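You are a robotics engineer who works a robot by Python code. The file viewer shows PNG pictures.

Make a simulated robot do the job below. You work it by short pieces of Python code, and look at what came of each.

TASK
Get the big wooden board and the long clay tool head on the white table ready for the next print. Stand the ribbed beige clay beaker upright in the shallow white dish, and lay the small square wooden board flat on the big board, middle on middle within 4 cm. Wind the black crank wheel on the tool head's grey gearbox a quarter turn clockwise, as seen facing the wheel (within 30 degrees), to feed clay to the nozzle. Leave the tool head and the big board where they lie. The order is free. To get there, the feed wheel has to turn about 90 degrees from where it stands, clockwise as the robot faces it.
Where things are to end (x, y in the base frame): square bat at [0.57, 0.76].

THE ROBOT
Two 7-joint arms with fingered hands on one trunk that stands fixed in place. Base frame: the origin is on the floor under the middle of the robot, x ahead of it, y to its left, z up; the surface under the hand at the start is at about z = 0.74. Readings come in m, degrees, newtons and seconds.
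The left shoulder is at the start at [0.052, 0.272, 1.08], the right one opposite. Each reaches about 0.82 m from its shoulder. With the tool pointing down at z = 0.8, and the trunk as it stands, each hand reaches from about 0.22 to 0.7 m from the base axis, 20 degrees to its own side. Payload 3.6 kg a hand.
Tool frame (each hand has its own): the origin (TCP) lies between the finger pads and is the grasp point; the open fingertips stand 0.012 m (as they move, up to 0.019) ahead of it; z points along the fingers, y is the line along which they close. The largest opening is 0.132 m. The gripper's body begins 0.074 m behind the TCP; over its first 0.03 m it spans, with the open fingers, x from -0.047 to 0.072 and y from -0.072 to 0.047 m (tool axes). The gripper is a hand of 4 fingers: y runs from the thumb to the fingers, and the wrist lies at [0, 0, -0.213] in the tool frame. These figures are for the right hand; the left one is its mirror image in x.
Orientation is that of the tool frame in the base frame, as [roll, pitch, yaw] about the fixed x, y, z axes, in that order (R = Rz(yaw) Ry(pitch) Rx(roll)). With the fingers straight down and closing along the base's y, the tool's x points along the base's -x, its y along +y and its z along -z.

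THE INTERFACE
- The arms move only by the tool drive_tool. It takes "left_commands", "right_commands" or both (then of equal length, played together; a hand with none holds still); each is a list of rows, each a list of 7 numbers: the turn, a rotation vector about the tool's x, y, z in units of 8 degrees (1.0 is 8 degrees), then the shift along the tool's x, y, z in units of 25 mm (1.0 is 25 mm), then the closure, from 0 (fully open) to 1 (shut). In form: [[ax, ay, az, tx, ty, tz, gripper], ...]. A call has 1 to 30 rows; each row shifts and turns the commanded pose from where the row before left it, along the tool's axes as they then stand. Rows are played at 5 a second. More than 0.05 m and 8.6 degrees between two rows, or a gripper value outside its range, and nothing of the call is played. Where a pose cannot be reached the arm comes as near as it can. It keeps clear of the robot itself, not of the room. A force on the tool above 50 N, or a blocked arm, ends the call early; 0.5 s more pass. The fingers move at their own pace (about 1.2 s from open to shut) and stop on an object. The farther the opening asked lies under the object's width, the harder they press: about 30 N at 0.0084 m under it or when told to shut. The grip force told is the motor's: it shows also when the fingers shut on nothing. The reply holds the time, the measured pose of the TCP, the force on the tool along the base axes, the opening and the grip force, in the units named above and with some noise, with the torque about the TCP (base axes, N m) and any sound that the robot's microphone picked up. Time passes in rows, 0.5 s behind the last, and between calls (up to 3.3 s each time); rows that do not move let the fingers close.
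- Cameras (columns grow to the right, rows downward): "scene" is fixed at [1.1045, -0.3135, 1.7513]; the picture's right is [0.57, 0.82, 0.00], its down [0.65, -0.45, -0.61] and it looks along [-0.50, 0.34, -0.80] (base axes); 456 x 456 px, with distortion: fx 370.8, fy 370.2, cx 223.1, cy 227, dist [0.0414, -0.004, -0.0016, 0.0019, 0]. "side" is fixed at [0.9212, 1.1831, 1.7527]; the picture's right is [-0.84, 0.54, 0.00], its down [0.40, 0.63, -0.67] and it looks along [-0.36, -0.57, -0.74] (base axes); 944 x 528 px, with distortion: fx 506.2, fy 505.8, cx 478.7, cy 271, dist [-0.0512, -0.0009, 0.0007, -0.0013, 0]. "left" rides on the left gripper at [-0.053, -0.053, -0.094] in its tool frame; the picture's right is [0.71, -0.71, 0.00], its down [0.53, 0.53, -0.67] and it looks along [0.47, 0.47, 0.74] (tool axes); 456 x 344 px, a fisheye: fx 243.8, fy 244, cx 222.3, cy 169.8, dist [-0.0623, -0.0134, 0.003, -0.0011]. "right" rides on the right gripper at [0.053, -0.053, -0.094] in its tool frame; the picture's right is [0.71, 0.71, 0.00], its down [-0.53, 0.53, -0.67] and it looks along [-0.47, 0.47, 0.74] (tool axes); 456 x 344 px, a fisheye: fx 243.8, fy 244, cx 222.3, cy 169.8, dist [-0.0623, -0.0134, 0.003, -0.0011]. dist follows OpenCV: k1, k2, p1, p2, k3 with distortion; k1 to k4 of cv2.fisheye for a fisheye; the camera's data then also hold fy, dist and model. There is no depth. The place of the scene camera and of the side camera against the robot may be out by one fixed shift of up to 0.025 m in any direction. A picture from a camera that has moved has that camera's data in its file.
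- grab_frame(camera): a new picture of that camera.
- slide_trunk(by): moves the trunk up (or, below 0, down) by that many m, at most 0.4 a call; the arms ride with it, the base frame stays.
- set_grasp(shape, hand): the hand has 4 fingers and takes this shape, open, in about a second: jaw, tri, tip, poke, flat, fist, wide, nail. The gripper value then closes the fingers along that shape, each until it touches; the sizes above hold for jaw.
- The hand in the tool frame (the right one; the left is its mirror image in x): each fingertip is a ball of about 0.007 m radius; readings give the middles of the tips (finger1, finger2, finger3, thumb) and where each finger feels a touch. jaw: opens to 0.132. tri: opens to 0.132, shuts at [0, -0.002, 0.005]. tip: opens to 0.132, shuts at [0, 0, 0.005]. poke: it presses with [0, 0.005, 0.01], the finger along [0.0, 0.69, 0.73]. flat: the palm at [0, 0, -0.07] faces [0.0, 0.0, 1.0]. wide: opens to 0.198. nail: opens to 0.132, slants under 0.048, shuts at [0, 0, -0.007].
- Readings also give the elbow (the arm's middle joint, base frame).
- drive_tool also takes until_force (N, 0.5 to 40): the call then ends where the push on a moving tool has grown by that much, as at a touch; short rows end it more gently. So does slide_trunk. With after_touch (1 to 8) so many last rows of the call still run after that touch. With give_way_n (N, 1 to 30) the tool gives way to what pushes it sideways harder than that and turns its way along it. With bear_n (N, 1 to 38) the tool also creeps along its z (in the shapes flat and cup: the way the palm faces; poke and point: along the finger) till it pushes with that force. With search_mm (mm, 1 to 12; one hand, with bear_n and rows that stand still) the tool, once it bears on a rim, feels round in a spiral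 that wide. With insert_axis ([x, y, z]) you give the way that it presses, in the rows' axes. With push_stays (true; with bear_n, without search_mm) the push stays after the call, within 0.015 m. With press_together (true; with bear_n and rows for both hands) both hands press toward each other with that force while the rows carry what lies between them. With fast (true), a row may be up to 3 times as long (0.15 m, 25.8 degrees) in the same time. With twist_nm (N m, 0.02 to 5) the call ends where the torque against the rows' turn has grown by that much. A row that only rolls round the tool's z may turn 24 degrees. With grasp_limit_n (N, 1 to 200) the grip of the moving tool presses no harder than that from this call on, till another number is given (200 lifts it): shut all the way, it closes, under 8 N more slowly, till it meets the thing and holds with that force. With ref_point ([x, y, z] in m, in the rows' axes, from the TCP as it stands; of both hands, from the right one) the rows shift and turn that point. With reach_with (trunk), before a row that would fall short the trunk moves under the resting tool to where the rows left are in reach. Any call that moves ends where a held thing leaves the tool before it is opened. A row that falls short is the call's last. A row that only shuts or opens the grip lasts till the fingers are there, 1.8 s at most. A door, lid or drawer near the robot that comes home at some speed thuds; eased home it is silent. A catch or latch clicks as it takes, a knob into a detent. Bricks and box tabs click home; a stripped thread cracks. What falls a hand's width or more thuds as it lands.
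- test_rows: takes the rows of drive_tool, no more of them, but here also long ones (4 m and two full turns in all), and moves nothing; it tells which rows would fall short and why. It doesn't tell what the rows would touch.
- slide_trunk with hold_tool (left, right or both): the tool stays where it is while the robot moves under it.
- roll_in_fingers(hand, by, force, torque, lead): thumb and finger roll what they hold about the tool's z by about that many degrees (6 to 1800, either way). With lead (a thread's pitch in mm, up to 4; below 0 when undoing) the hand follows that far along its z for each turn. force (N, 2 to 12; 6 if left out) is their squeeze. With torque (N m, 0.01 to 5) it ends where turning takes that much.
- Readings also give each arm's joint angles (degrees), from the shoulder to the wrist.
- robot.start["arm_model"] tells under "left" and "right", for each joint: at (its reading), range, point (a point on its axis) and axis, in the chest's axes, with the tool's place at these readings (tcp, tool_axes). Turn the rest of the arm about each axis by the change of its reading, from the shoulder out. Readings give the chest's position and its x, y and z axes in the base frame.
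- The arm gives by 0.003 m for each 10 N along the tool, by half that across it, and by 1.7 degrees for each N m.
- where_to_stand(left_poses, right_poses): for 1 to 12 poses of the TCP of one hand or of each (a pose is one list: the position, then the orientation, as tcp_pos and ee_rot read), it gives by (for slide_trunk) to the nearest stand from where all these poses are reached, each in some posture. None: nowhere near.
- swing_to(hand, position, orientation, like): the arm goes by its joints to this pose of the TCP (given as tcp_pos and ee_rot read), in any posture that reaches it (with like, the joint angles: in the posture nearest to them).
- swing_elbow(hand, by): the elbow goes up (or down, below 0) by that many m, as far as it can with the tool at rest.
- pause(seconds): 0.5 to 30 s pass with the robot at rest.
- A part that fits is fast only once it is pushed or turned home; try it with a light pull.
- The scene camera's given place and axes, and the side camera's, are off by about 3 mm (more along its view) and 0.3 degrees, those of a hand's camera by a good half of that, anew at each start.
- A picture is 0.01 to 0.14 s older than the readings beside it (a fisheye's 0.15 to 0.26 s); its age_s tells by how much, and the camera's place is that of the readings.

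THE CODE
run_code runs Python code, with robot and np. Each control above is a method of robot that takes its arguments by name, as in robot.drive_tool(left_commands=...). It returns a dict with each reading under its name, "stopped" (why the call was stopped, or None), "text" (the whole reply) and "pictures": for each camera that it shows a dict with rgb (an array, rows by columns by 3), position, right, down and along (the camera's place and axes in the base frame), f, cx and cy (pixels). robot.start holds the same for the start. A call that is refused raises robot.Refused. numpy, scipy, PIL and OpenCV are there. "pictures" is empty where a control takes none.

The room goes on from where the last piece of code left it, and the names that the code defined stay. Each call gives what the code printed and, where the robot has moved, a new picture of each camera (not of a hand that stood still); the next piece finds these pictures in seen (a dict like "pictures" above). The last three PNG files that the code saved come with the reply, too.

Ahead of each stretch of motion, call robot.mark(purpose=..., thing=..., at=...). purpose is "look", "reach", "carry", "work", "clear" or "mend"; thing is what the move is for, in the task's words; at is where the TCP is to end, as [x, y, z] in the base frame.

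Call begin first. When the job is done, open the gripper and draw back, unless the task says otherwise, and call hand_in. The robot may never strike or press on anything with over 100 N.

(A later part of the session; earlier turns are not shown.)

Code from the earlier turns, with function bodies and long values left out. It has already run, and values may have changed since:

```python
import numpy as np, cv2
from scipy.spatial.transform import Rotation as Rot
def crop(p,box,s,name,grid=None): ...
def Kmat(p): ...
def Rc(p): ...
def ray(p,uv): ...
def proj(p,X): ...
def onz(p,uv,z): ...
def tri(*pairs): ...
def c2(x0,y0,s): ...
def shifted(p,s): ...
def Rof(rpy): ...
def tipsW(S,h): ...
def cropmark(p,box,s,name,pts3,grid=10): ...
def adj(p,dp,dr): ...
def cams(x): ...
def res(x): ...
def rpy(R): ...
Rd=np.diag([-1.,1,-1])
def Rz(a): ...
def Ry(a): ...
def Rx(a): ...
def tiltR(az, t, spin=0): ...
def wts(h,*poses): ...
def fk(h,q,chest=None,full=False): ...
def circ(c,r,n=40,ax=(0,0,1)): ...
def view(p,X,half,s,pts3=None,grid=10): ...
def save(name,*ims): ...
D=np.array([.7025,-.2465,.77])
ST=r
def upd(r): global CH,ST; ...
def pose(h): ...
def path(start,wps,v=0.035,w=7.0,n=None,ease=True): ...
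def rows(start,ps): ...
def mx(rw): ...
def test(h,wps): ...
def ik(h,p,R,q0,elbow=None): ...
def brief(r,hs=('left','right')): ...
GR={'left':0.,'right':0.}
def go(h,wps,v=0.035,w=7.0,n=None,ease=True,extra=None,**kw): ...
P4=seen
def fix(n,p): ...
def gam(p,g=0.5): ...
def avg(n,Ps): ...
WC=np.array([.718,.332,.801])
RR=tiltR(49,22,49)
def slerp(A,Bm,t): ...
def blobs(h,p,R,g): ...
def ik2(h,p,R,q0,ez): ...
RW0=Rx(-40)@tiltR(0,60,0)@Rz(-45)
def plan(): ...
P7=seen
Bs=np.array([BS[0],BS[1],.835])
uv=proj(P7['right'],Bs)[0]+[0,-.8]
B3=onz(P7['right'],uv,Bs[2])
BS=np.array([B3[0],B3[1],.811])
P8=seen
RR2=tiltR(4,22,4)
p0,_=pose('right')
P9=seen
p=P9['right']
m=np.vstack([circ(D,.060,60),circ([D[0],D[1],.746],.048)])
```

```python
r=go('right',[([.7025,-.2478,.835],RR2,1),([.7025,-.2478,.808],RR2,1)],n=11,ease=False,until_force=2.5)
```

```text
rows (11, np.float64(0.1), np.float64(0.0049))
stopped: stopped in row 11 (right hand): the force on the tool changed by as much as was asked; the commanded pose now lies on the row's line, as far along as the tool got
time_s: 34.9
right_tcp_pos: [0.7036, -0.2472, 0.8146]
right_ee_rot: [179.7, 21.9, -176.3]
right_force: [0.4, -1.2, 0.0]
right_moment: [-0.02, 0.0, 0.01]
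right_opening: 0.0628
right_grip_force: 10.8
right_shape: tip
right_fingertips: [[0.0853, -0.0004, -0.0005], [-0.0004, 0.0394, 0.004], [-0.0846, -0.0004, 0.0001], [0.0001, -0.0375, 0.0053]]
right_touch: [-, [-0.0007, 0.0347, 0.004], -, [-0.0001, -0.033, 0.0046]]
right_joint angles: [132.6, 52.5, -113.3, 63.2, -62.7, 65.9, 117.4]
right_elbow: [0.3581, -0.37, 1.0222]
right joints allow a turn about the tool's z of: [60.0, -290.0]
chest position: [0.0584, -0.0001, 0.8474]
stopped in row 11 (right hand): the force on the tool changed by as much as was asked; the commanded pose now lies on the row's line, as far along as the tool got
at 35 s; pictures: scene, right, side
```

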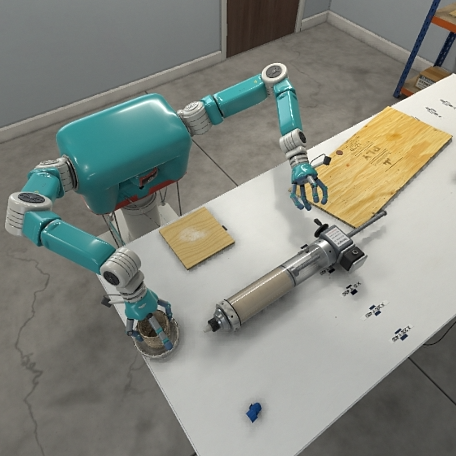

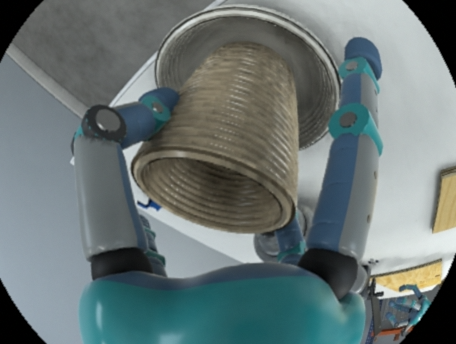

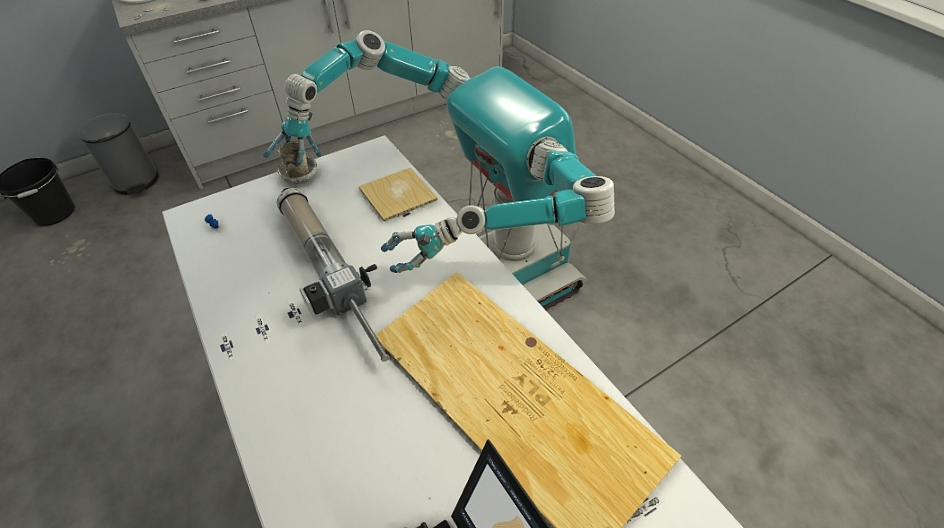

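```python
P10=seen;S10=ST
p0,R0=pose('right');tgt=np.array([.61,-.275,.93])
robot.mark(purpose='clear',thing='ribbed beige clay beaker',at=tgt.tolist())
st=(p0,R0,0.15)
rw=[[0,0,0,0,0,0,.15]]+rows(st,path(st,[(p0-R0[:,2]*.06,R0,0),(tgt,R0,0)],v=.03))
print(mx(rw))
r=robot.drive_tool(right_commands=rw);GR['right']=0;brief(r,('right',))
```

```text
(9, np.float64(0.0), np.float64(0.0262))
stopped: None
time_s: 38.3
right_tcp_pos: [0.6101, -0.2753, 0.9301]
right_ee_rot: [179.6, 21.9, -176.3]
right_force: [-0.3, -0.2, 0.5]
right_moment: [0.0, -0.01, -0.04]
right_opening: 0.132
right_grip_force: 0.1
right_shape: tip
right_fingertips: [[0.0956, -0.0005, -0.0094], [0.0, 0.0729, 0.0054], [-0.096, 0.0005, -0.0086], [0.0, -0.0731, 0.0046]]
right_joint angles: [148.7, 66.8, -111.7, 78.9, -62.9, 78.9, 121.9]
right_elbow: [0.2859, -0.4286, 1.0733]
right joints allow a turn about the tool's z of: [50.0, -300.0]
chest position: [0.0582, -0.0001, 0.8474]
at 38 s; pictures: scene, right, side
```

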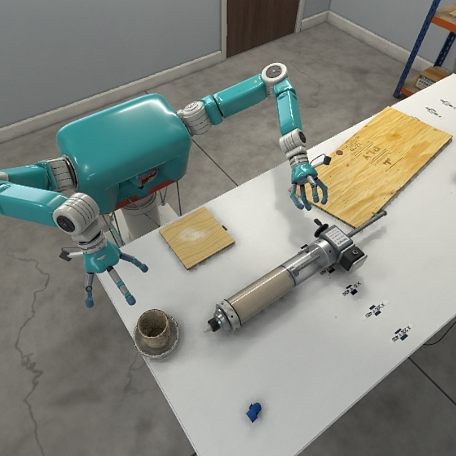

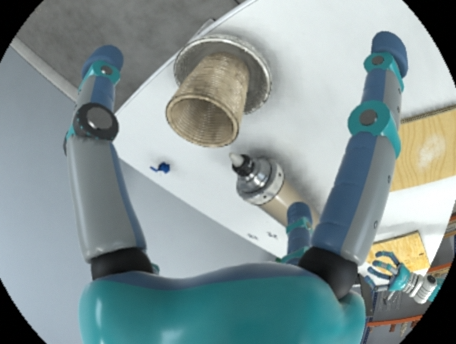

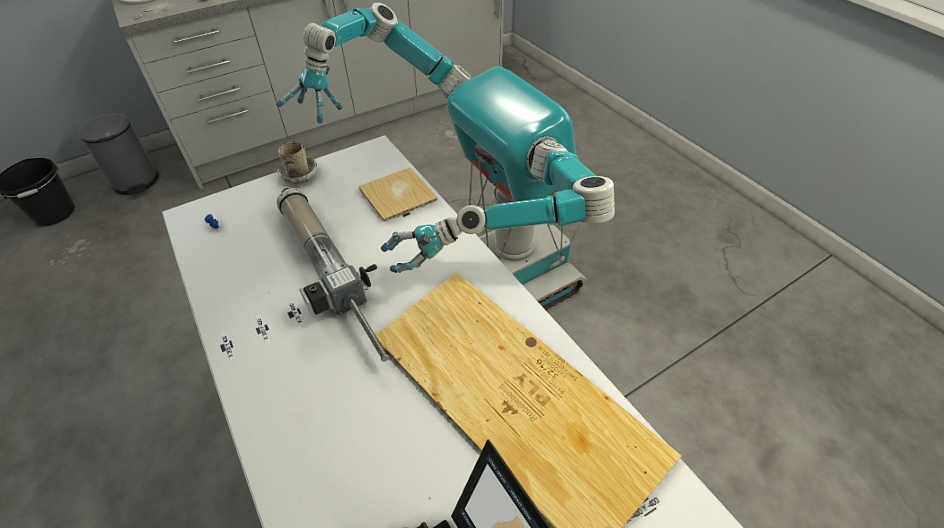

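```python
P11=seen;S11=ST
def grab(n,k=4):
    fs=[robot.grab_frame(camera=n) for _ in range(k)]
    ps=[f['pictures'][n] for f in fs];q=dict(fix(n,ps[-1]));q['rgb']=np.mean([x['rgb'].astype(float) for x in ps],0).astype(np.uint8)
    if n in('left','right'):
        for key in('position','right','down','along'): q[key]=np.mean([x[key] for x in ps],0)
    return q
LW=grab('left');SC2=grab('scene');SD2=grab('side')
print(LW['position'],P7['left']['position'])
tl=tipsW(ST,'left');print(tl)
save('a.png',view(gam(P8['right']),WC,30,12),view(gam(P4['left']),WC,30,12))
save('b.png',view(gam(SC2,.7),WC+[-.03,0,.02],28,14,tl),view(gam(SD2,.7),WC+[-.03,0,.02],32,12,tl))
def stretch(p,lo,hi):
    q=dict(p);q['rgb']=np.clip((p['rgb'].astype(float)-lo)/(hi-lo)*255,0,255).astype(np.uint8);return q
save('c.png',view(stretch(LW,10,110),WC,45,12))
```

```text
[0.599  0.4253 0.9328] [0.5988 0.4251 0.9326]
[[0.6588 0.3844 0.8455]
 [0.6341 0.3562 0.8133]
 [0.6338 0.3177 0.8449]
 [0.6593 0.3457 0.876 ]]
box (31, 144, 91, 204) s 12
box (0, 78, 60, 138) s 12
box (287, 191, 343, 247) s 14
box (342, 234, 406, 298) s 12
box (161, 47, 251, 137) s 12
at 38 s; pictures: a.png, b.png, c.png
```

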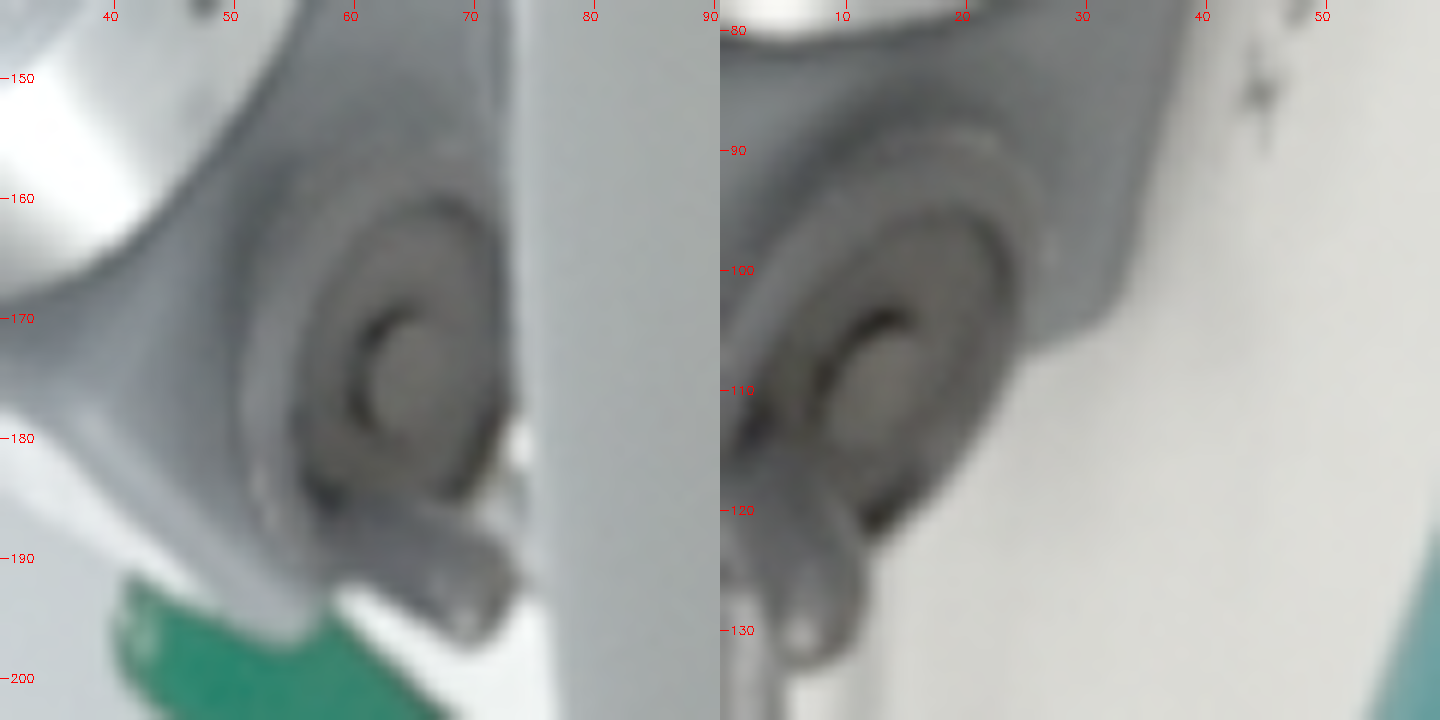

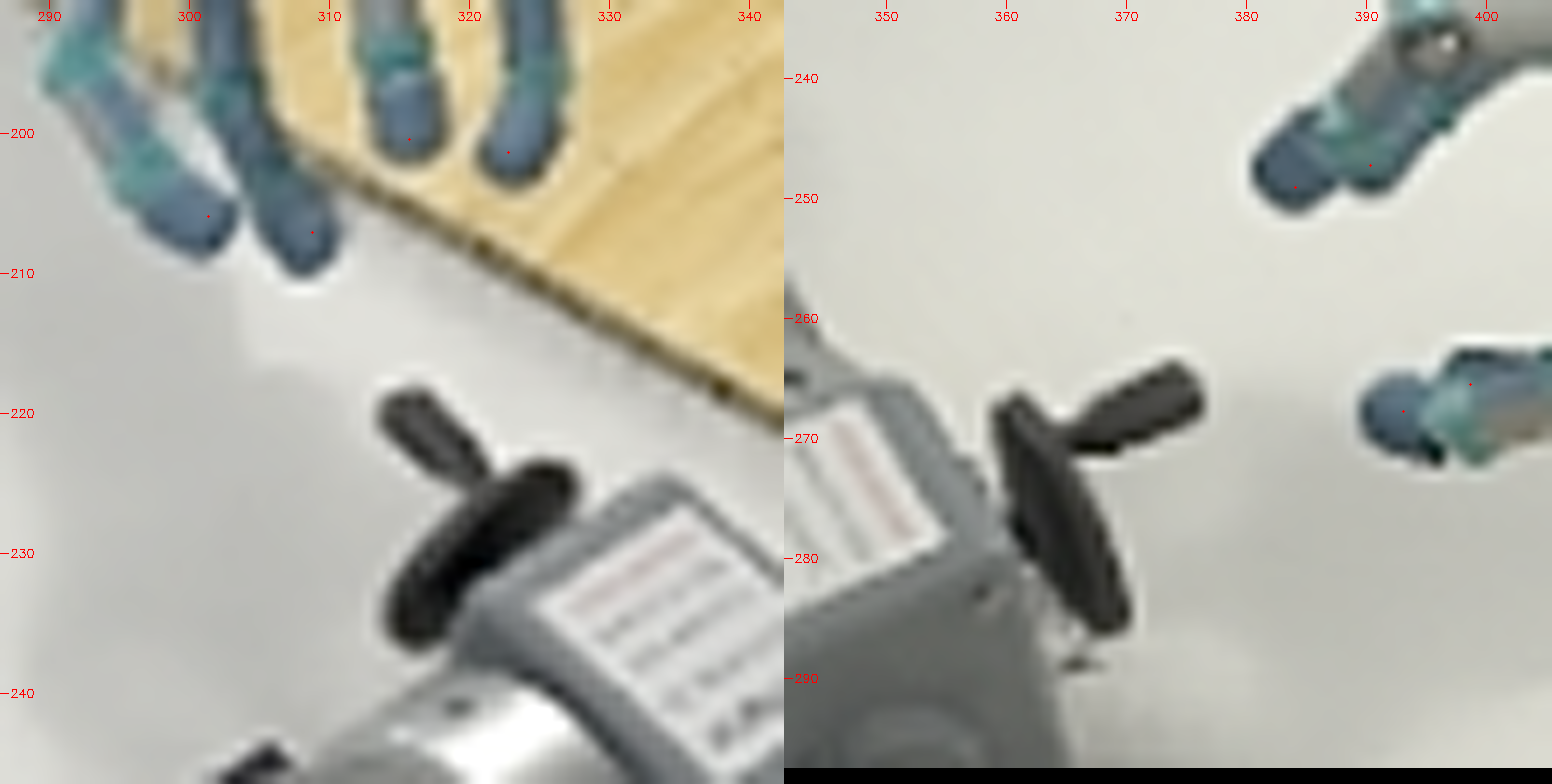

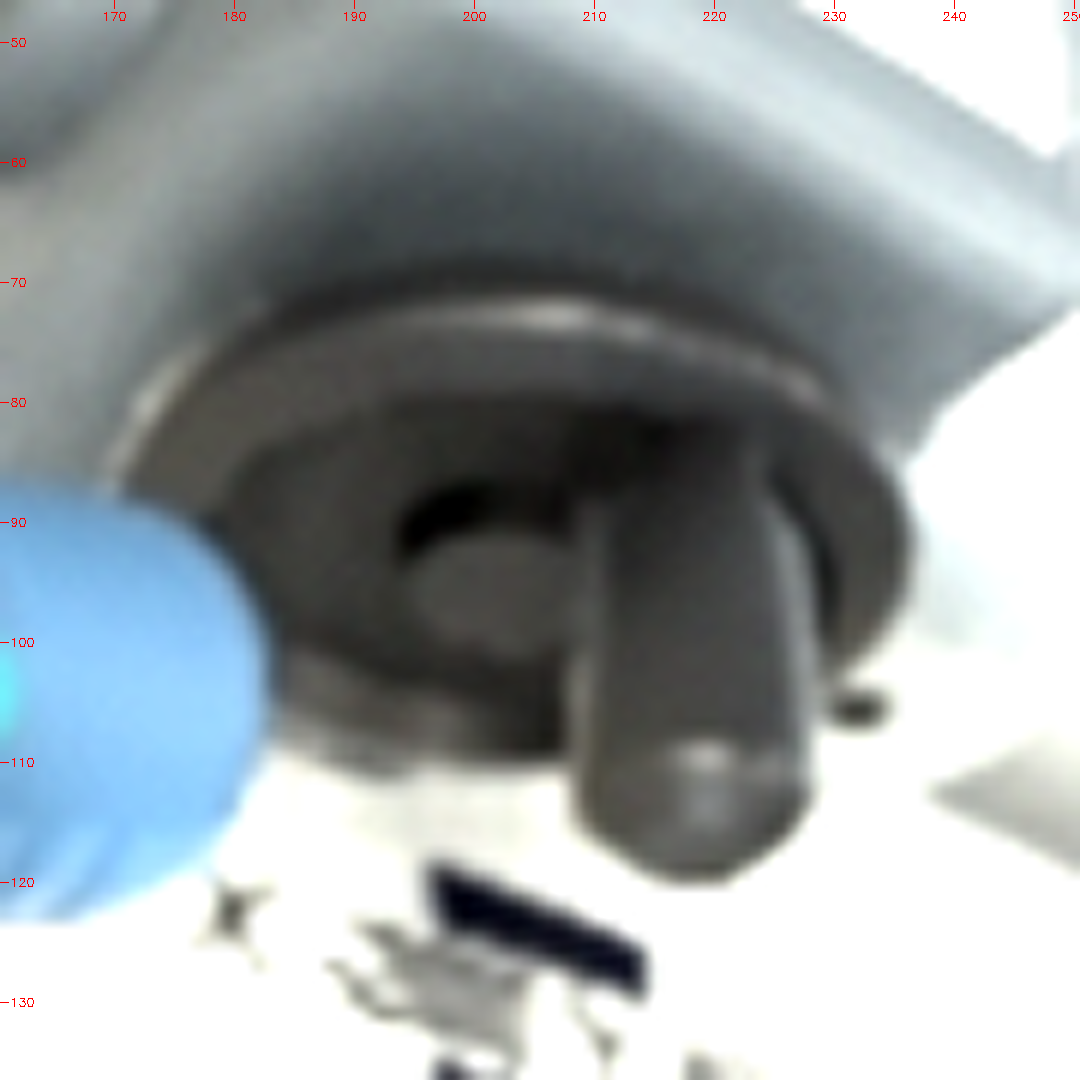

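```python
l=c2(161,47,12);r8=c2(31,144,12);l4=c2(0,78,12);s1=c2(287,191,14);s2=c2(342,234,12)
print('hub',tri((LW,l(500,592)),(P8['right'],r8(412,380)),(P4['left'],l4(157,392))))
print('hub L only',tri((LW,l(500,592)),(P4['left'],l4(157,392))))
print('hend',tri((LW,l(693,775)),(P8['right'],r8(465,598)),(P4['left'],l4(92,612))))
print('hend L only',tri((LW,l(693,775)),(P4['left'],l4(92,612))))
print('hend fixed',tri((SC2,s1(410,418)),(SD2,s2(391,393))))
print('hbase fixed',tri((SC2,s1(478,478)),(SD2,s2(284,440))))
print('wheel fixed',tri((SC2,s1(483,553)),(SD2,s2(277,515))))
print('wheel LW+fixed',tri((LW,l(512,530)),(SC2,s1(483,553)),(SD2,s2(277,515))))
# axis direction from label edges / tube
print('label',[tri((SC2,u),(SD2,v))[0] for u,v in[(c2(291,200,11)(375,375),c2(313,241,10)(1146-792,264)),(c2(291,200,11)(492,296),c2(313,241,10)(1220-792,376)),(c2(291,200,11)(645,436),c2(313,241,10)(998-792,477)),(c2(291,200,11)(526,517),c2(313,241,10)(924-792,352))]])
```

```text
hub (array([0.7153, 0.3346, 0.7989]), [0.0004, 0.001, 0.0014])
hub L only (array([0.7161, 0.3342, 0.7986]), [0.0008, 0.0008])
hend (array([0.6903, 0.3347, 0.8205]), [0.0008, 0.0007, 0.0014])
hend L only (array([0.6907, 0.3344, 0.8203]), [0.001, 0.001])
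hend fixed (array([0.6892, 0.3319, 0.8201]), [0.0007, 0.0007])
hbase fixed (array([0.7117, 0.3318, 0.8205]), [0.0007, 0.0007])
wheel fixed (array([0.7179, 0.3322, 0.8006]), [0.0003, 0.0003])
wheel LW+fixed (array([0.7183, 0.3335, 0.8006]), [0.002, 0.0011, 0.0013])
label [array([0.7465, 0.3099, 0.8316]), array([0.7459, 0.3543, 0.8326]), array([0.8024, 0.3543, 0.8313]), array([0.803 , 0.3087, 0.8324])]
at 38 s; pictures: none, as the robot has not moved
```

```python
WC=np.array([.697,.3343,.7995]);FC=np.array([.697,.3343,.8203])
HG=FC-RW0[:,2]*.005
robot.mark(purpose='reach',thing='black crank wheel',at=HG.tolist())
r=go('left',[(HG+[-.028,.003,.004],RW0,.76),(HG,RW0,.77)],v=0.011,grasp_limit_n=10)
```

```text
rows (8, np.float64(0.1), np.float64(0.0104))
stopped: None
time_s: 40.3
left_tcp_pos: [0.6919, 0.3363, 0.8222]
left_ee_rot: [-112.7, 0.9, -110.4]
left_force: [-1.0, 0.1, 0.0]
left_moment: [0.0, -0.02, -0.03]
left_opening: 0.03
left_grip_force: 0.2
left_shape: jaw
left_fingertips: [[-0.0228, 0.0001, 0.0051], [-0.0002, 0.0209, 0.0052], [0.0221, 0.0001, 0.0047], [0.001, -0.0211, 0.0047]]
left_joint angles: [118.4, 88.1, -105.8, 101.3, -123.0, 14.7, 53.1]
left_elbow: [0.2553, 0.5308, 0.9645]
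left joints allow a turn about the tool's z of: [270.0, -140.0]
chest position: [0.0584, -0.0001, 0.8474]
at 40 s; pictures: scene, left, side
```

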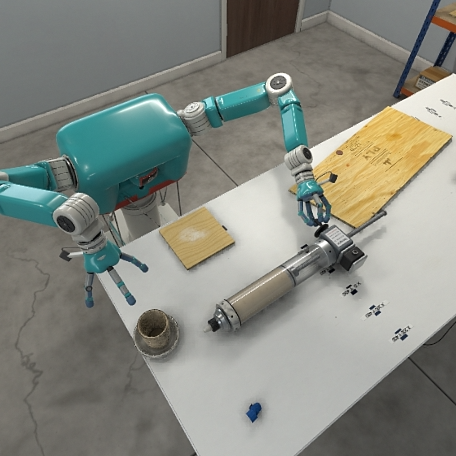

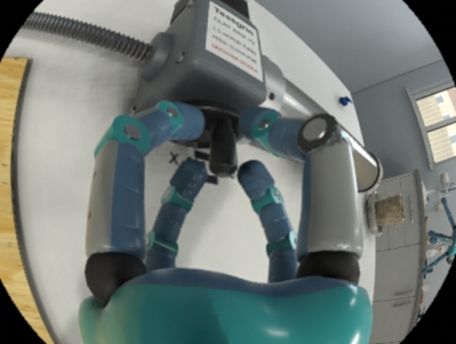

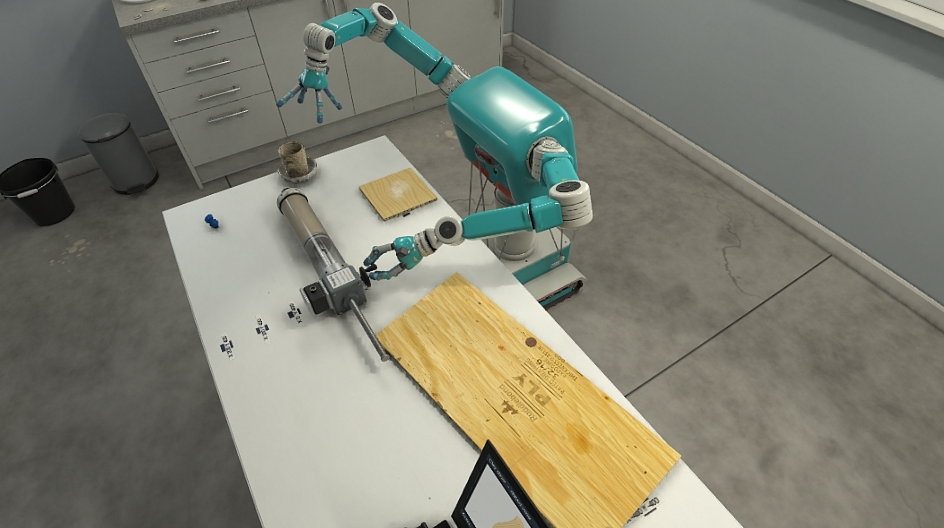

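```python
P12=seen;S12=ST
r=robot.drive_tool(left_commands=[[0,0,0,0,0,0,1.]],grasp_limit_n=10);GR['left']=1;brief(r,('left',))
print(tipsW(ST,'left'))
LW2=grab('left',2)
save('a.png',view(gam(P12['left'],.7),FC,65,7),view(gam(LW2,.7),FC,65,7))
```

```text
stopped: None
time_s: 41.6
left_tcp_pos: [0.6921, 0.3363, 0.8218]
left_ee_rot: [-112.7, 0.9, -110.4]
left_force: [1.7, 0.5, -0.3]
left_mean force: [-0.14, -0.22, -0.16]
left_moment: [-0.02, -0.02, 0.04]
left_opening: 0.0111
left_grip_force: 6.6
left_shape: jaw
left_fingertips: [[-0.0103, -0.0007, 0.0052], [-0.0008, 0.0117, 0.0049], [0.0134, -0.0003, 0.0055], [-0.0005, -0.012, 0.0051]]
left_touch: [[-0.0056, -0.0015, 0.0068], [0.0011, 0.0086, 0.0039], [0.0103, 0.0004, 0.0044], [0.0007, -0.0076, 0.0062]]
left_joint angles: [118.3, 88.1, -105.6, 101.3, -123.2, 14.7, 53.3]
left_elbow: [0.2553, 0.5308, 0.9645]
left joints allow a turn about the tool's z of: [270.0, -140.0]
chest position: [0.0585, -0.0001, 0.8474]
[[0.7004 0.3442 0.8206]
 [0.6925 0.3372 0.8091]
 [0.6923 0.322  0.8197]
 [0.701  0.3334 0.8309]]
box (158, 87, 288, 217) s 7
box (158, 88, 288, 218) s 7
at 42 s; pictures: scene, left, side, a.png
```

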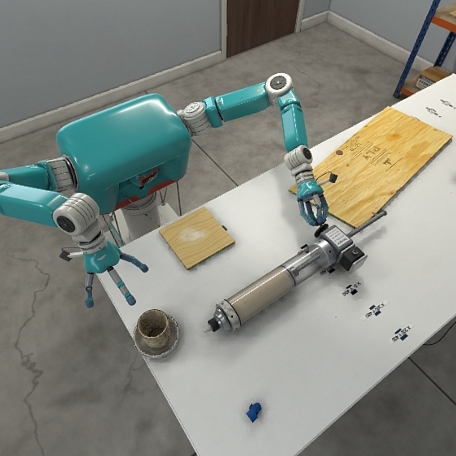

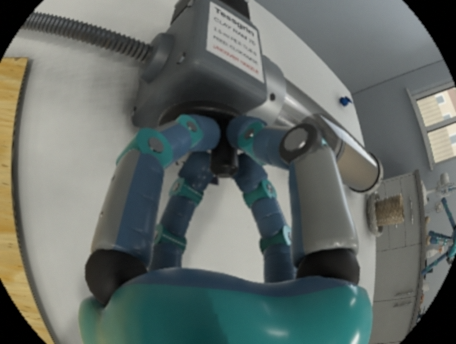

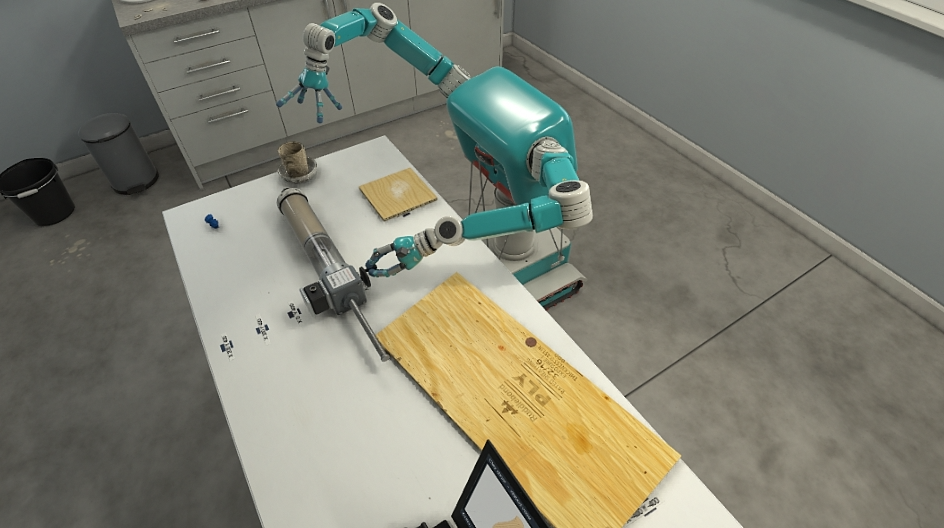

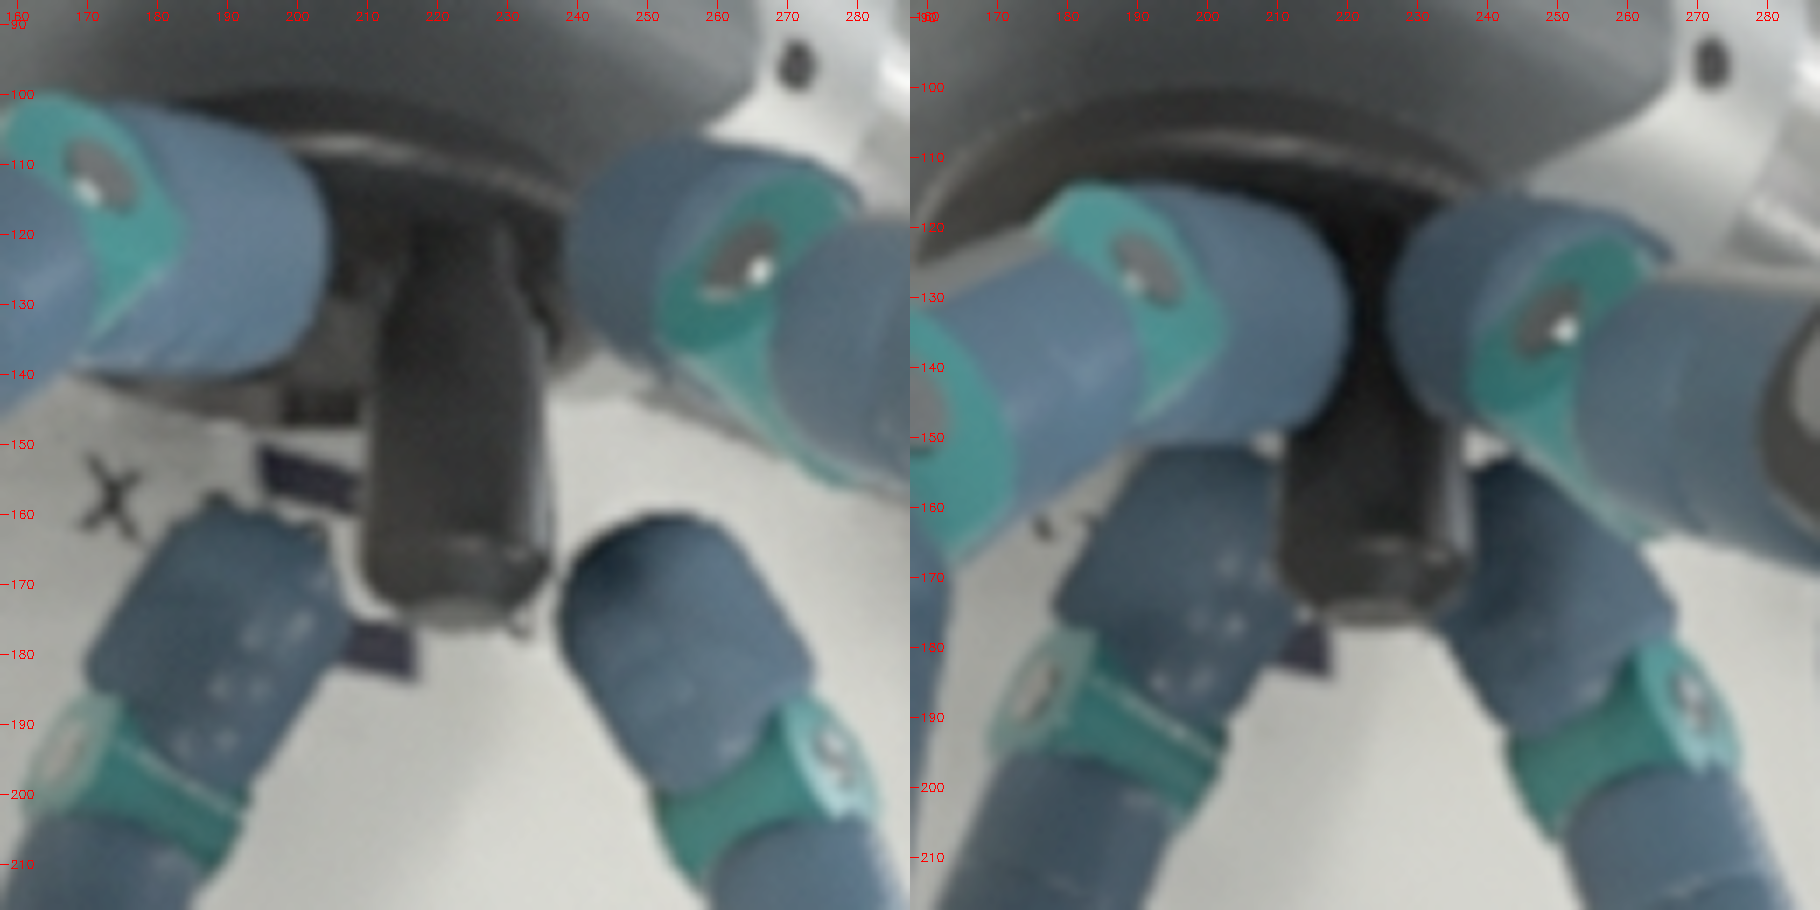

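```python
P13=seen;S13=ST
WC=np.array([.697,.3338,.7995])
pW0,RW0m=pose('left')
def arc(a0,a1,n):
    wt=np.ones(n);wt[0]=wt[-1]=.5
    ts=a0+(a1-a0)*np.cumsum(wt)/wt.sum()
    return [(WC+Rx(t)@(pW0-WC),Rx(t)@RW0m,1) for t in ts]
ps=arc(0,91,15);rw=rows((pW0,RW0m),ps);print(mx(rw))
t=robot.test_rows(left_commands=rw)['text'];print(t);assert t.startswith('every row')
robot.mark(purpose='work',thing='black crank wheel',at=ps[-1][0].tolist())
r=robot.drive_tool(left_commands=rw,until_force=13);brief(r,('left',));print(tipsW(ST,'left').mean(0))
```

```text
(15, np.float64(6.5), np.float64(0.0025))
every row is in reach
left fingertips at the last pose, as now bent (base frame): [[0.7, 0.313, 0.81], [0.692, 0.324, 0.803], [0.692, 0.314, 0.787], [0.7, 0.302, 0.799]]
stopped: None
time_s: 45.3
left_tcp_pos: [0.6929, 0.313, 0.8094]
left_ee_rot: [152.1, 70.4, 174.7]
left_force: [1.1, 4.7, 7.3]
left_moment: [-0.04, -0.11, -0.02]
left_opening: 0.0107
left_grip_force: 10.2
left_shape: jaw
left_fingertips: [[-0.0132, 0.0005, 0.0056], [0.0004, 0.0126, 0.0059], [0.0094, 0.0001, 0.0051], [0.0002, -0.0101, 0.004]]
left_touch: [[-0.0088, -0.0001, 0.0066], [0.0005, 0.0089, 0.0037], [0.0061, 0.0011, 0.0043], [-0.0013, -0.006, 0.0049]]
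left_joint angles: [135.2, 60.3, -126.8, 106.2, -144.6, 70.2, 20.9]
left_elbow: [0.3369, 0.4126, 1.0233]
left joints allow a turn about the tool's z of: [200.0, -190.0]
chest position: [0.0599, 0.0006, 0.8469]
[0.6974 0.3157 0.8087]
at 45 s; pictures: scene, left, side
```

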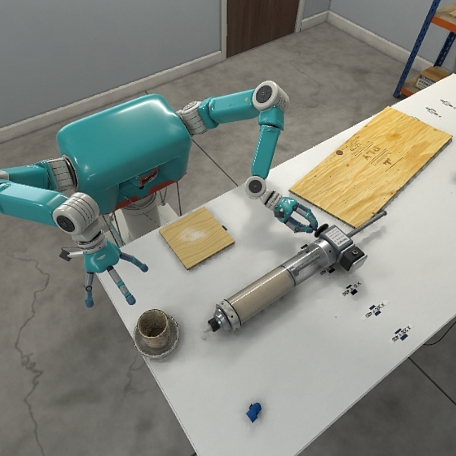

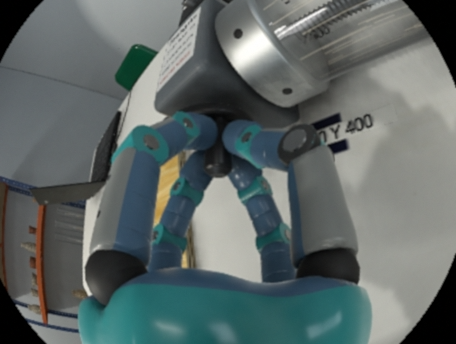

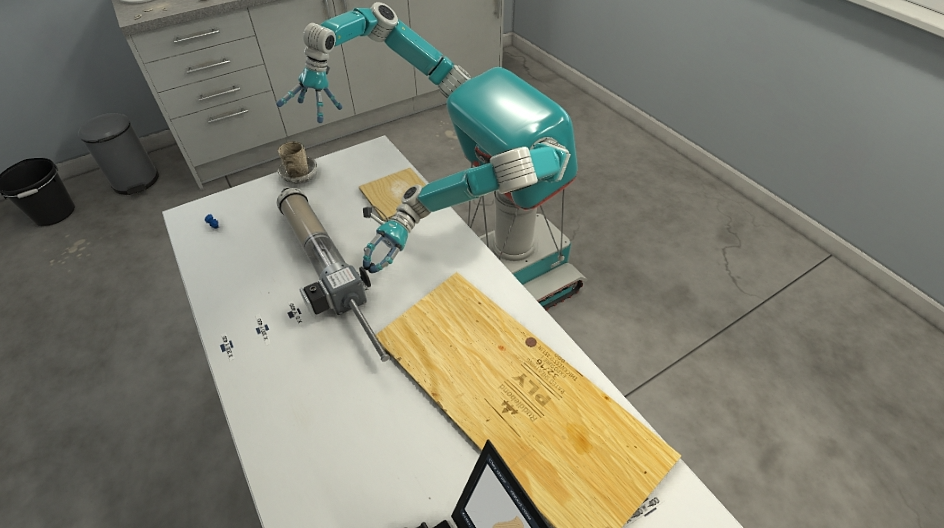

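```python
P14=seen;S14=ST
SC3=grab('scene');SD3=grab('side')
def shiftest(A,Bq,box):
    x0,y0,x1,y1=box;g=lambda p:cv2.cvtColor(p['rgb'][y0:y1,x0:x1],cv2.COLOR_RGB2GRAY).astype(np.float32)
    w=np.eye(2,3,dtype=np.float32);_,w=cv2.findTransformECC(g(A),g(Bq),w,cv2.MOTION_TRANSLATION);return w[:,2]
print(shiftest(SC2,SC3,(328,228,372,274)),shiftest(SD2,SD3,(296,275,350,320)),shiftest(SC2,SC3,(214,295,245,335)))
hc=tipsW(ST,'left').mean(0)
ang=lambda c:np.degrees(np.arctan2(WC[1]-c[1],c[2]-WC[2]))
print(ang(hc),np.hypot(*(hc-WC)[1:]))
save('a.png',view(gam(SC2,.8),[.775,-.14,.78],25,8),view(gam(SC3,.8),[.775,-.14,.78],25,8),view(gam(SD3,.7),WC,25,8))
```

```text
[-0.0275 -0.0212] [ 0.0199 -0.0276] [0.0134 0.0267]
62.944363984971275 0.0203328847504865
box (179, 306, 229, 356) s 8
box (179, 306, 229, 356) s 8
box (347, 248, 397, 298) s 8
at 47 s; pictures: a.png
```

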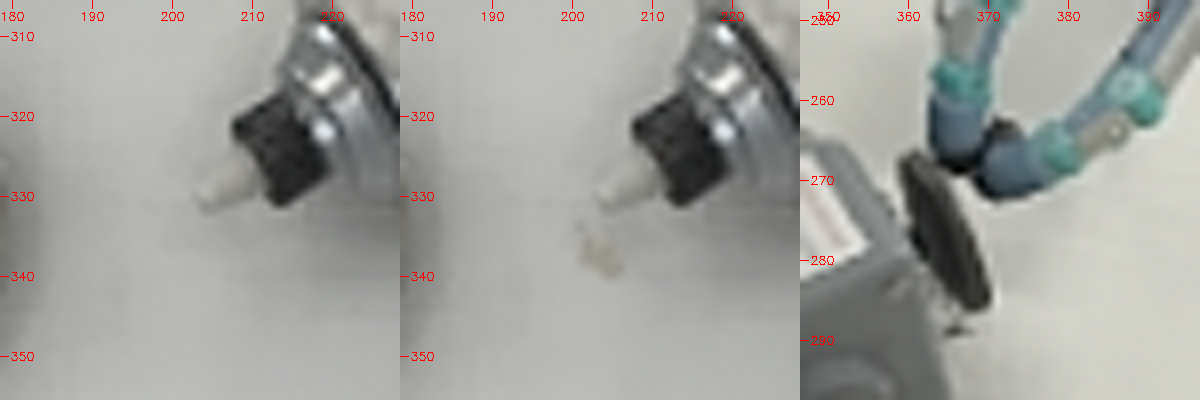

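```python
pc,Rcmd,_=ps[-1]
ps2=[(pc+np.array([0,-0.0012*np.sin(np.pi*s),-0.0105*s]),Rcmd@Rz(22*s),1) for s in(.15,.37,.6,.83,1)]
rw=rows((pc,Rcmd),ps2);print(mx(rw))
robot.mark(purpose='work',thing='black crank wheel',at=[.693,.311,.80])
r=robot.drive_tool(left_commands=rw,until_force=10);brief(r,('left',))
hc=tipsW(ST,'left').mean(0);print(hc,ang(hc),np.hypot(*(hc-WC)[1:]))
```

```text
(5, np.float64(5.1), np.float64(0.0025))
stopped: None
time_s: 48.1
left_tcp_pos: [0.6923, 0.3111, 0.8007]
left_ee_rot: [120.4, 55.0, 139.7]
left_force: [-0.4, 3.3, 11.1]
left_moment: [0.02, -0.21, 0.01]
left_opening: 0.0108
left_grip_force: 9.9
left_shape: jaw
left_fingertips: [[-0.0121, -0.0002, 0.0055], [-0.0008, 0.0126, 0.0043], [0.0119, 0.0004, 0.006], [0.0001, -0.0106, 0.0044]]
left_touch: [[-0.0094, -0.0001, 0.0054], [0.0003, 0.008, 0.004], [0.0085, -0.0003, 0.0039], [-0.0001, -0.0061, 0.0043]]
left_joint angles: [135.0, 58.6, -129.0, 106.0, -145.5, 69.8, 2.2]
left_elbow: [0.3405, 0.4047, 1.0231]
left joints allow a turn about the tool's z of: [180.0, -210.0]
chest position: [0.0594, -0.0012, 0.8502]
[0.6967 0.3134 0.7997] 89.46329704227783 0.020352749842891604
at 48 s; pictures: scene, left, side
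```

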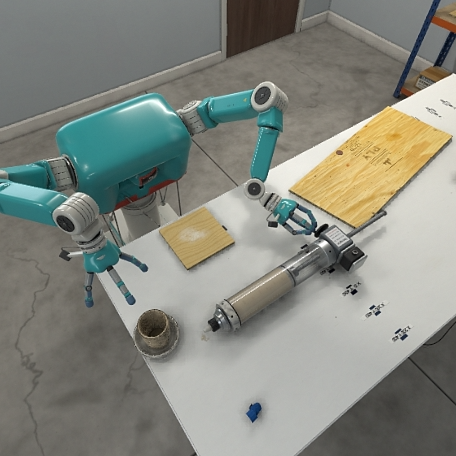

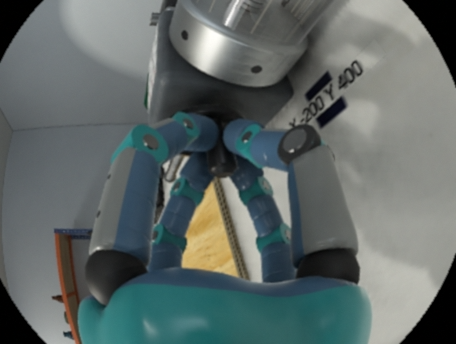

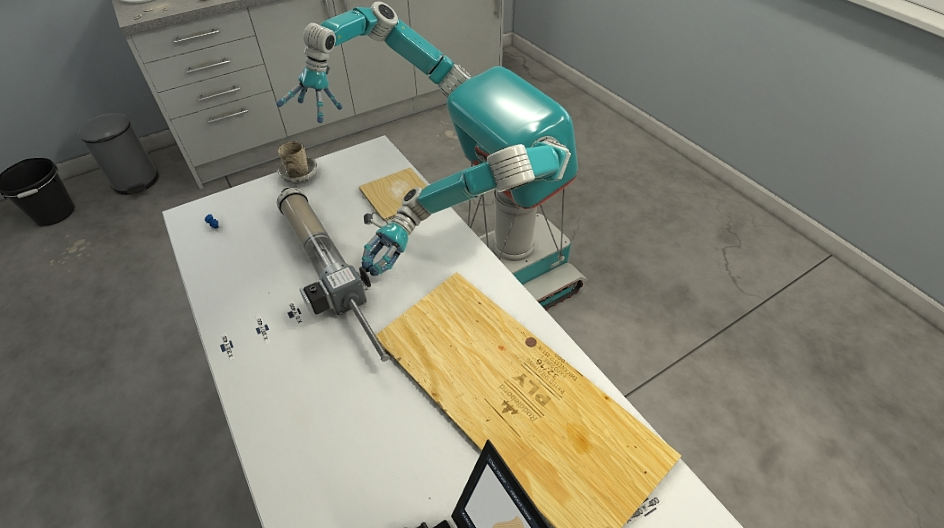

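```python
P15=seen;S15=ST
pc2,Rc2,_=ps2[-1];pm,Rm=pose('left');print('lag',pc2-pm,np.degrees(Rot.from_matrix(Rm.T@Rc2).as_rotvec()))
BAT=np.array([.4801,.0202]);preB=np.array([*BAT,.80])
st=(pm,Rm,.74)
away=path(st,[(pm+[-.035,-.003,.003],Rm,.72),(np.array([.60,.25,.85]),slerp(Rm,Rd,.3),.4),(np.array([.50,.06,.84]),slerp(Rm,Rd,.92),0),(preB,Rd,0)],v=.032,w=7)
seq=[((pc2+pm)/2,slerp(Rc2,Rm,.5),1),(pm,Rm,1),(pm,Rm,.74)]+away
rw=rows((pc2,Rc2),seq);print(mx(rw))
for A_ in away:
    a1,r1=blobs('left',*A_);print(np.round(A_[0],3),round((a1[:,2]-r1).min(),3),round((a1[:,0]+r1).max(),3))
RB=Rz(10)@Rd
more=[(np.array([*BAT,.735]),Rd,0),(np.array([*BAT,.78]),Rd,0),(np.array([.49,.3,.79]),Rz(5)@Rd,0),(np.array([.52,.648,.775]),RB,0),(np.array([.52,.648,.748]),RB,0)]
print(robot.test_rows(left_commands=rows((pc2,Rc2),seq+more))['text'])
q=np.array(ST['left_joint angles'])
for p_,R_,g_ in away[::3]+more:
    q,e,el=ik('left',p_,R_,q);print(p_,np.round(q),round(e,2),el)
```

```text
lag [-0.0002  0.0004 -0.0096] [0.3765 1.0978 0.7317]
(18, np.float64(6.8), np.float64(0.0336))
[0.68  0.311 0.801] 0.765 0.7
[0.658 0.308 0.804] 0.767 0.678
[0.637 0.298 0.816] 0.781 0.663
[0.62  0.278 0.835] 0.798 0.652
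[0.604 0.256 0.849] 0.809 0.644
[0.588 0.233 0.85 ] 0.81 0.635
[0.572 0.207 0.849] 0.811 0.625
[0.557 0.178 0.849] 0.812 0.616
[0.542 0.148 0.847] 0.814 0.607
[0.528 0.118 0.846] 0.817 0.598
[0.515 0.09  0.843] 0.82 0.591
[0.502 0.064 0.841] 0.824 0.583
[0.491 0.042 0.828] 0.816 0.573
[0.483 0.027 0.809] 0.799 0.565
[0.48 0.02 0.8 ] 0.791 0.562
every row is in reach
left fingertips at the last pose, as now bent (base frame): [[0.533, 0.65, 0.742], [0.519, 0.66, 0.741], [0.509, 0.646, 0.74], [0.523, 0.638, 0.743]]
[0.6804 0.3107 0.8011] [ 136.   60. -129.  109. -146.   72.    3.] 0.0 [0.3378 0.408  1.0267]
[0.62   0.2785 0.8354] [ 146.   64. -124.  116. -123.   73.   -8.] 0.0 [0.3032 0.4174 1.0635]
[0.5724 0.2071 0.8495] [ 148.   59. -112.  109.  -93.   77.  -18.] 0.0 [0.3057 0.3897 1.0797]
[0.5279 0.1183 0.8457] [ 145.   50. -103.   97.  -70.   82.  -22.] 0.0 [0.3297 0.3407 1.0767]
[0.4909 0.042  0.8285] [140.  41. -97.  87. -56.  84. -21.] 0.0 [0.3546 0.2968 1.0561]
[0.4801 0.0202 0.735 ] [ 133.   36. -100.   92.  -60.   73.  -16.] 0.0 [0.3796 0.2828 1.0166]
[0.4801 0.0202 0.78  ] [136.  37. -97.  89. -57.  79. -18.] 0.0 [0.3696 0.2845 1.0345]
[0.49 0.3  0.79] [ 133.   80. -104.  105.  -64.   85.  -38.] 0.0 [0.2736 0.492  1.0139]
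[0.52  0.648 0.775] [ 117.   87. -109.   47.  -66.   93.  -99.] 0.01 [0.2576 0.5283 0.9629]
[0.52  0.648 0.748] [ 114.   88. -109.   50.  -65.   89.  -98.] 0.0 [0.2544 0.5329 0.9553]
at 49 s; pictures: scene, side
```

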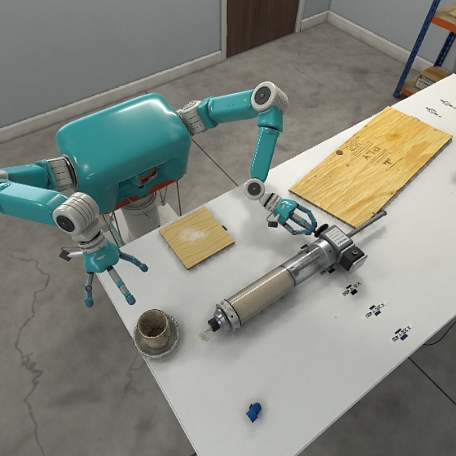

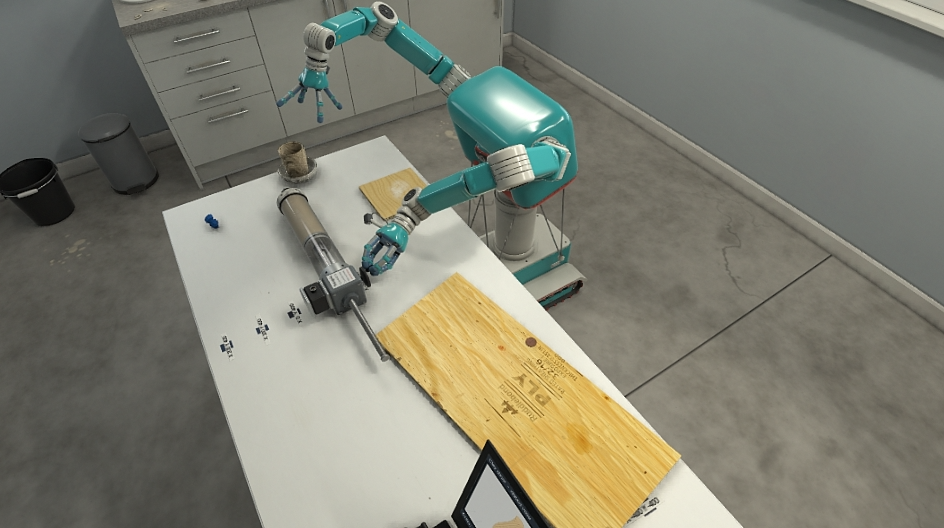

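```python
robot.mark(purpose='clear',thing='black crank wheel',at=away[1][0].tolist())
r=robot.drive_tool(left_commands=rw[:5]);GR['left']=rw[4][6];brief(r,('left',))
PW=r['pictures']
assert r['stopped'] is None and np.linalg.norm(r['left_force'])<3
robot.mark(purpose='reach',thing='small square wooden board',at=[*BAT.tolist(),.735])
pm,Rm=pose('left')
r=go('left',[(np.array([.60,.25,.85]),slerp(Rm,Rd,.3),.4),(np.array([.50,.06,.84]),slerp(Rm,Rd,.92),0),(preB,Rd,0)],v=.032,w=7)
r=robot.set_grasp(shape='wide',hand='left');brief(r,('left',));GR['left']=0
```

```text
stopped: None
time_s: 51.4
left_tcp_pos: [0.6574, 0.3068, 0.8047]
left_ee_rot: [120.4, 55.0, 139.6]
left_force: [0.2, 0.1, -0.7]
left_moment: [-0.02, -0.01, -0.02]
left_opening: 0.0378
left_grip_force: 0.1
left_shape: jaw
left_fingertips: [[-0.0249, -0.0005, 0.0043], [-0.0003, 0.0242, 0.005], [0.0252, -0.0002, 0.0051], [0.0001, -0.0244, 0.005]]
left_joint angles: [136.0, 62.8, -126.2, 115.0, -146.3, 76.4, 1.9]
left_elbow: [0.3286, 0.4231, 1.0248]
left joints allow a turn about the tool's z of: [190.0, -200.0]
chest position: [0.0605, 0.0002, 0.8465]
rows (14, np.float64(6.7), np.float64(0.0333))
stopped: None
time_s: 54.7
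left_tcp_pos: [0.479, 0.0221, 0.8003]
left_ee_rot: [-179.9, 0.4, 179.8]
left_force: [0.9, 0.4, 0.2]
left_moment: [-0.05, 0.01, 0.02]
left_opening: 0.1323
left_grip_force: 0.1
left_shape: jaw
left_fingertips: [[-0.073, -0.0003, 0.0051], [-0.0004, 0.0719, 0.0063], [0.0732, 0.0001, 0.0047], [-0.0001, -0.0734, 0.0056]]
left_joint angles: [137.9, 37.8, -96.9, 87.6, -55.0, 80.3, -18.8]
left_elbow: [0.3636, 0.281, 1.0452]
left joints allow a turn about the tool's z of: [160.0, -220.0]
chest position: [0.0594, -0.0009, 0.8514]
stopped: None
time_s: 55.6
left_tcp_pos: [0.479, 0.0222, 0.8]
left_ee_rot: [180.0, 0.4, 179.8]
left_force: [-0.6, 0.6, -0.5]
left_moment: [-0.01, -0.04, 0.02]
left_opening: 0.1932
left_grip_force: 0.1
left_shape: wide
left_fingertips: [[-0.1022, -0.0004, -0.0158], [-0.0002, 0.1019, -0.0158], [0.1033, 0.0, -0.0179], [0.0006, -0.1038, -0.0173]]
left_joint angles: [137.9, 37.8, -96.9, 87.6, -55.1, 80.2, -18.8]
left_elbow: [0.3636, 0.281, 1.0452]
chest position: [0.0592, -0.0009, 0.8514]
at 56 s; pictures: scene, left, side
```

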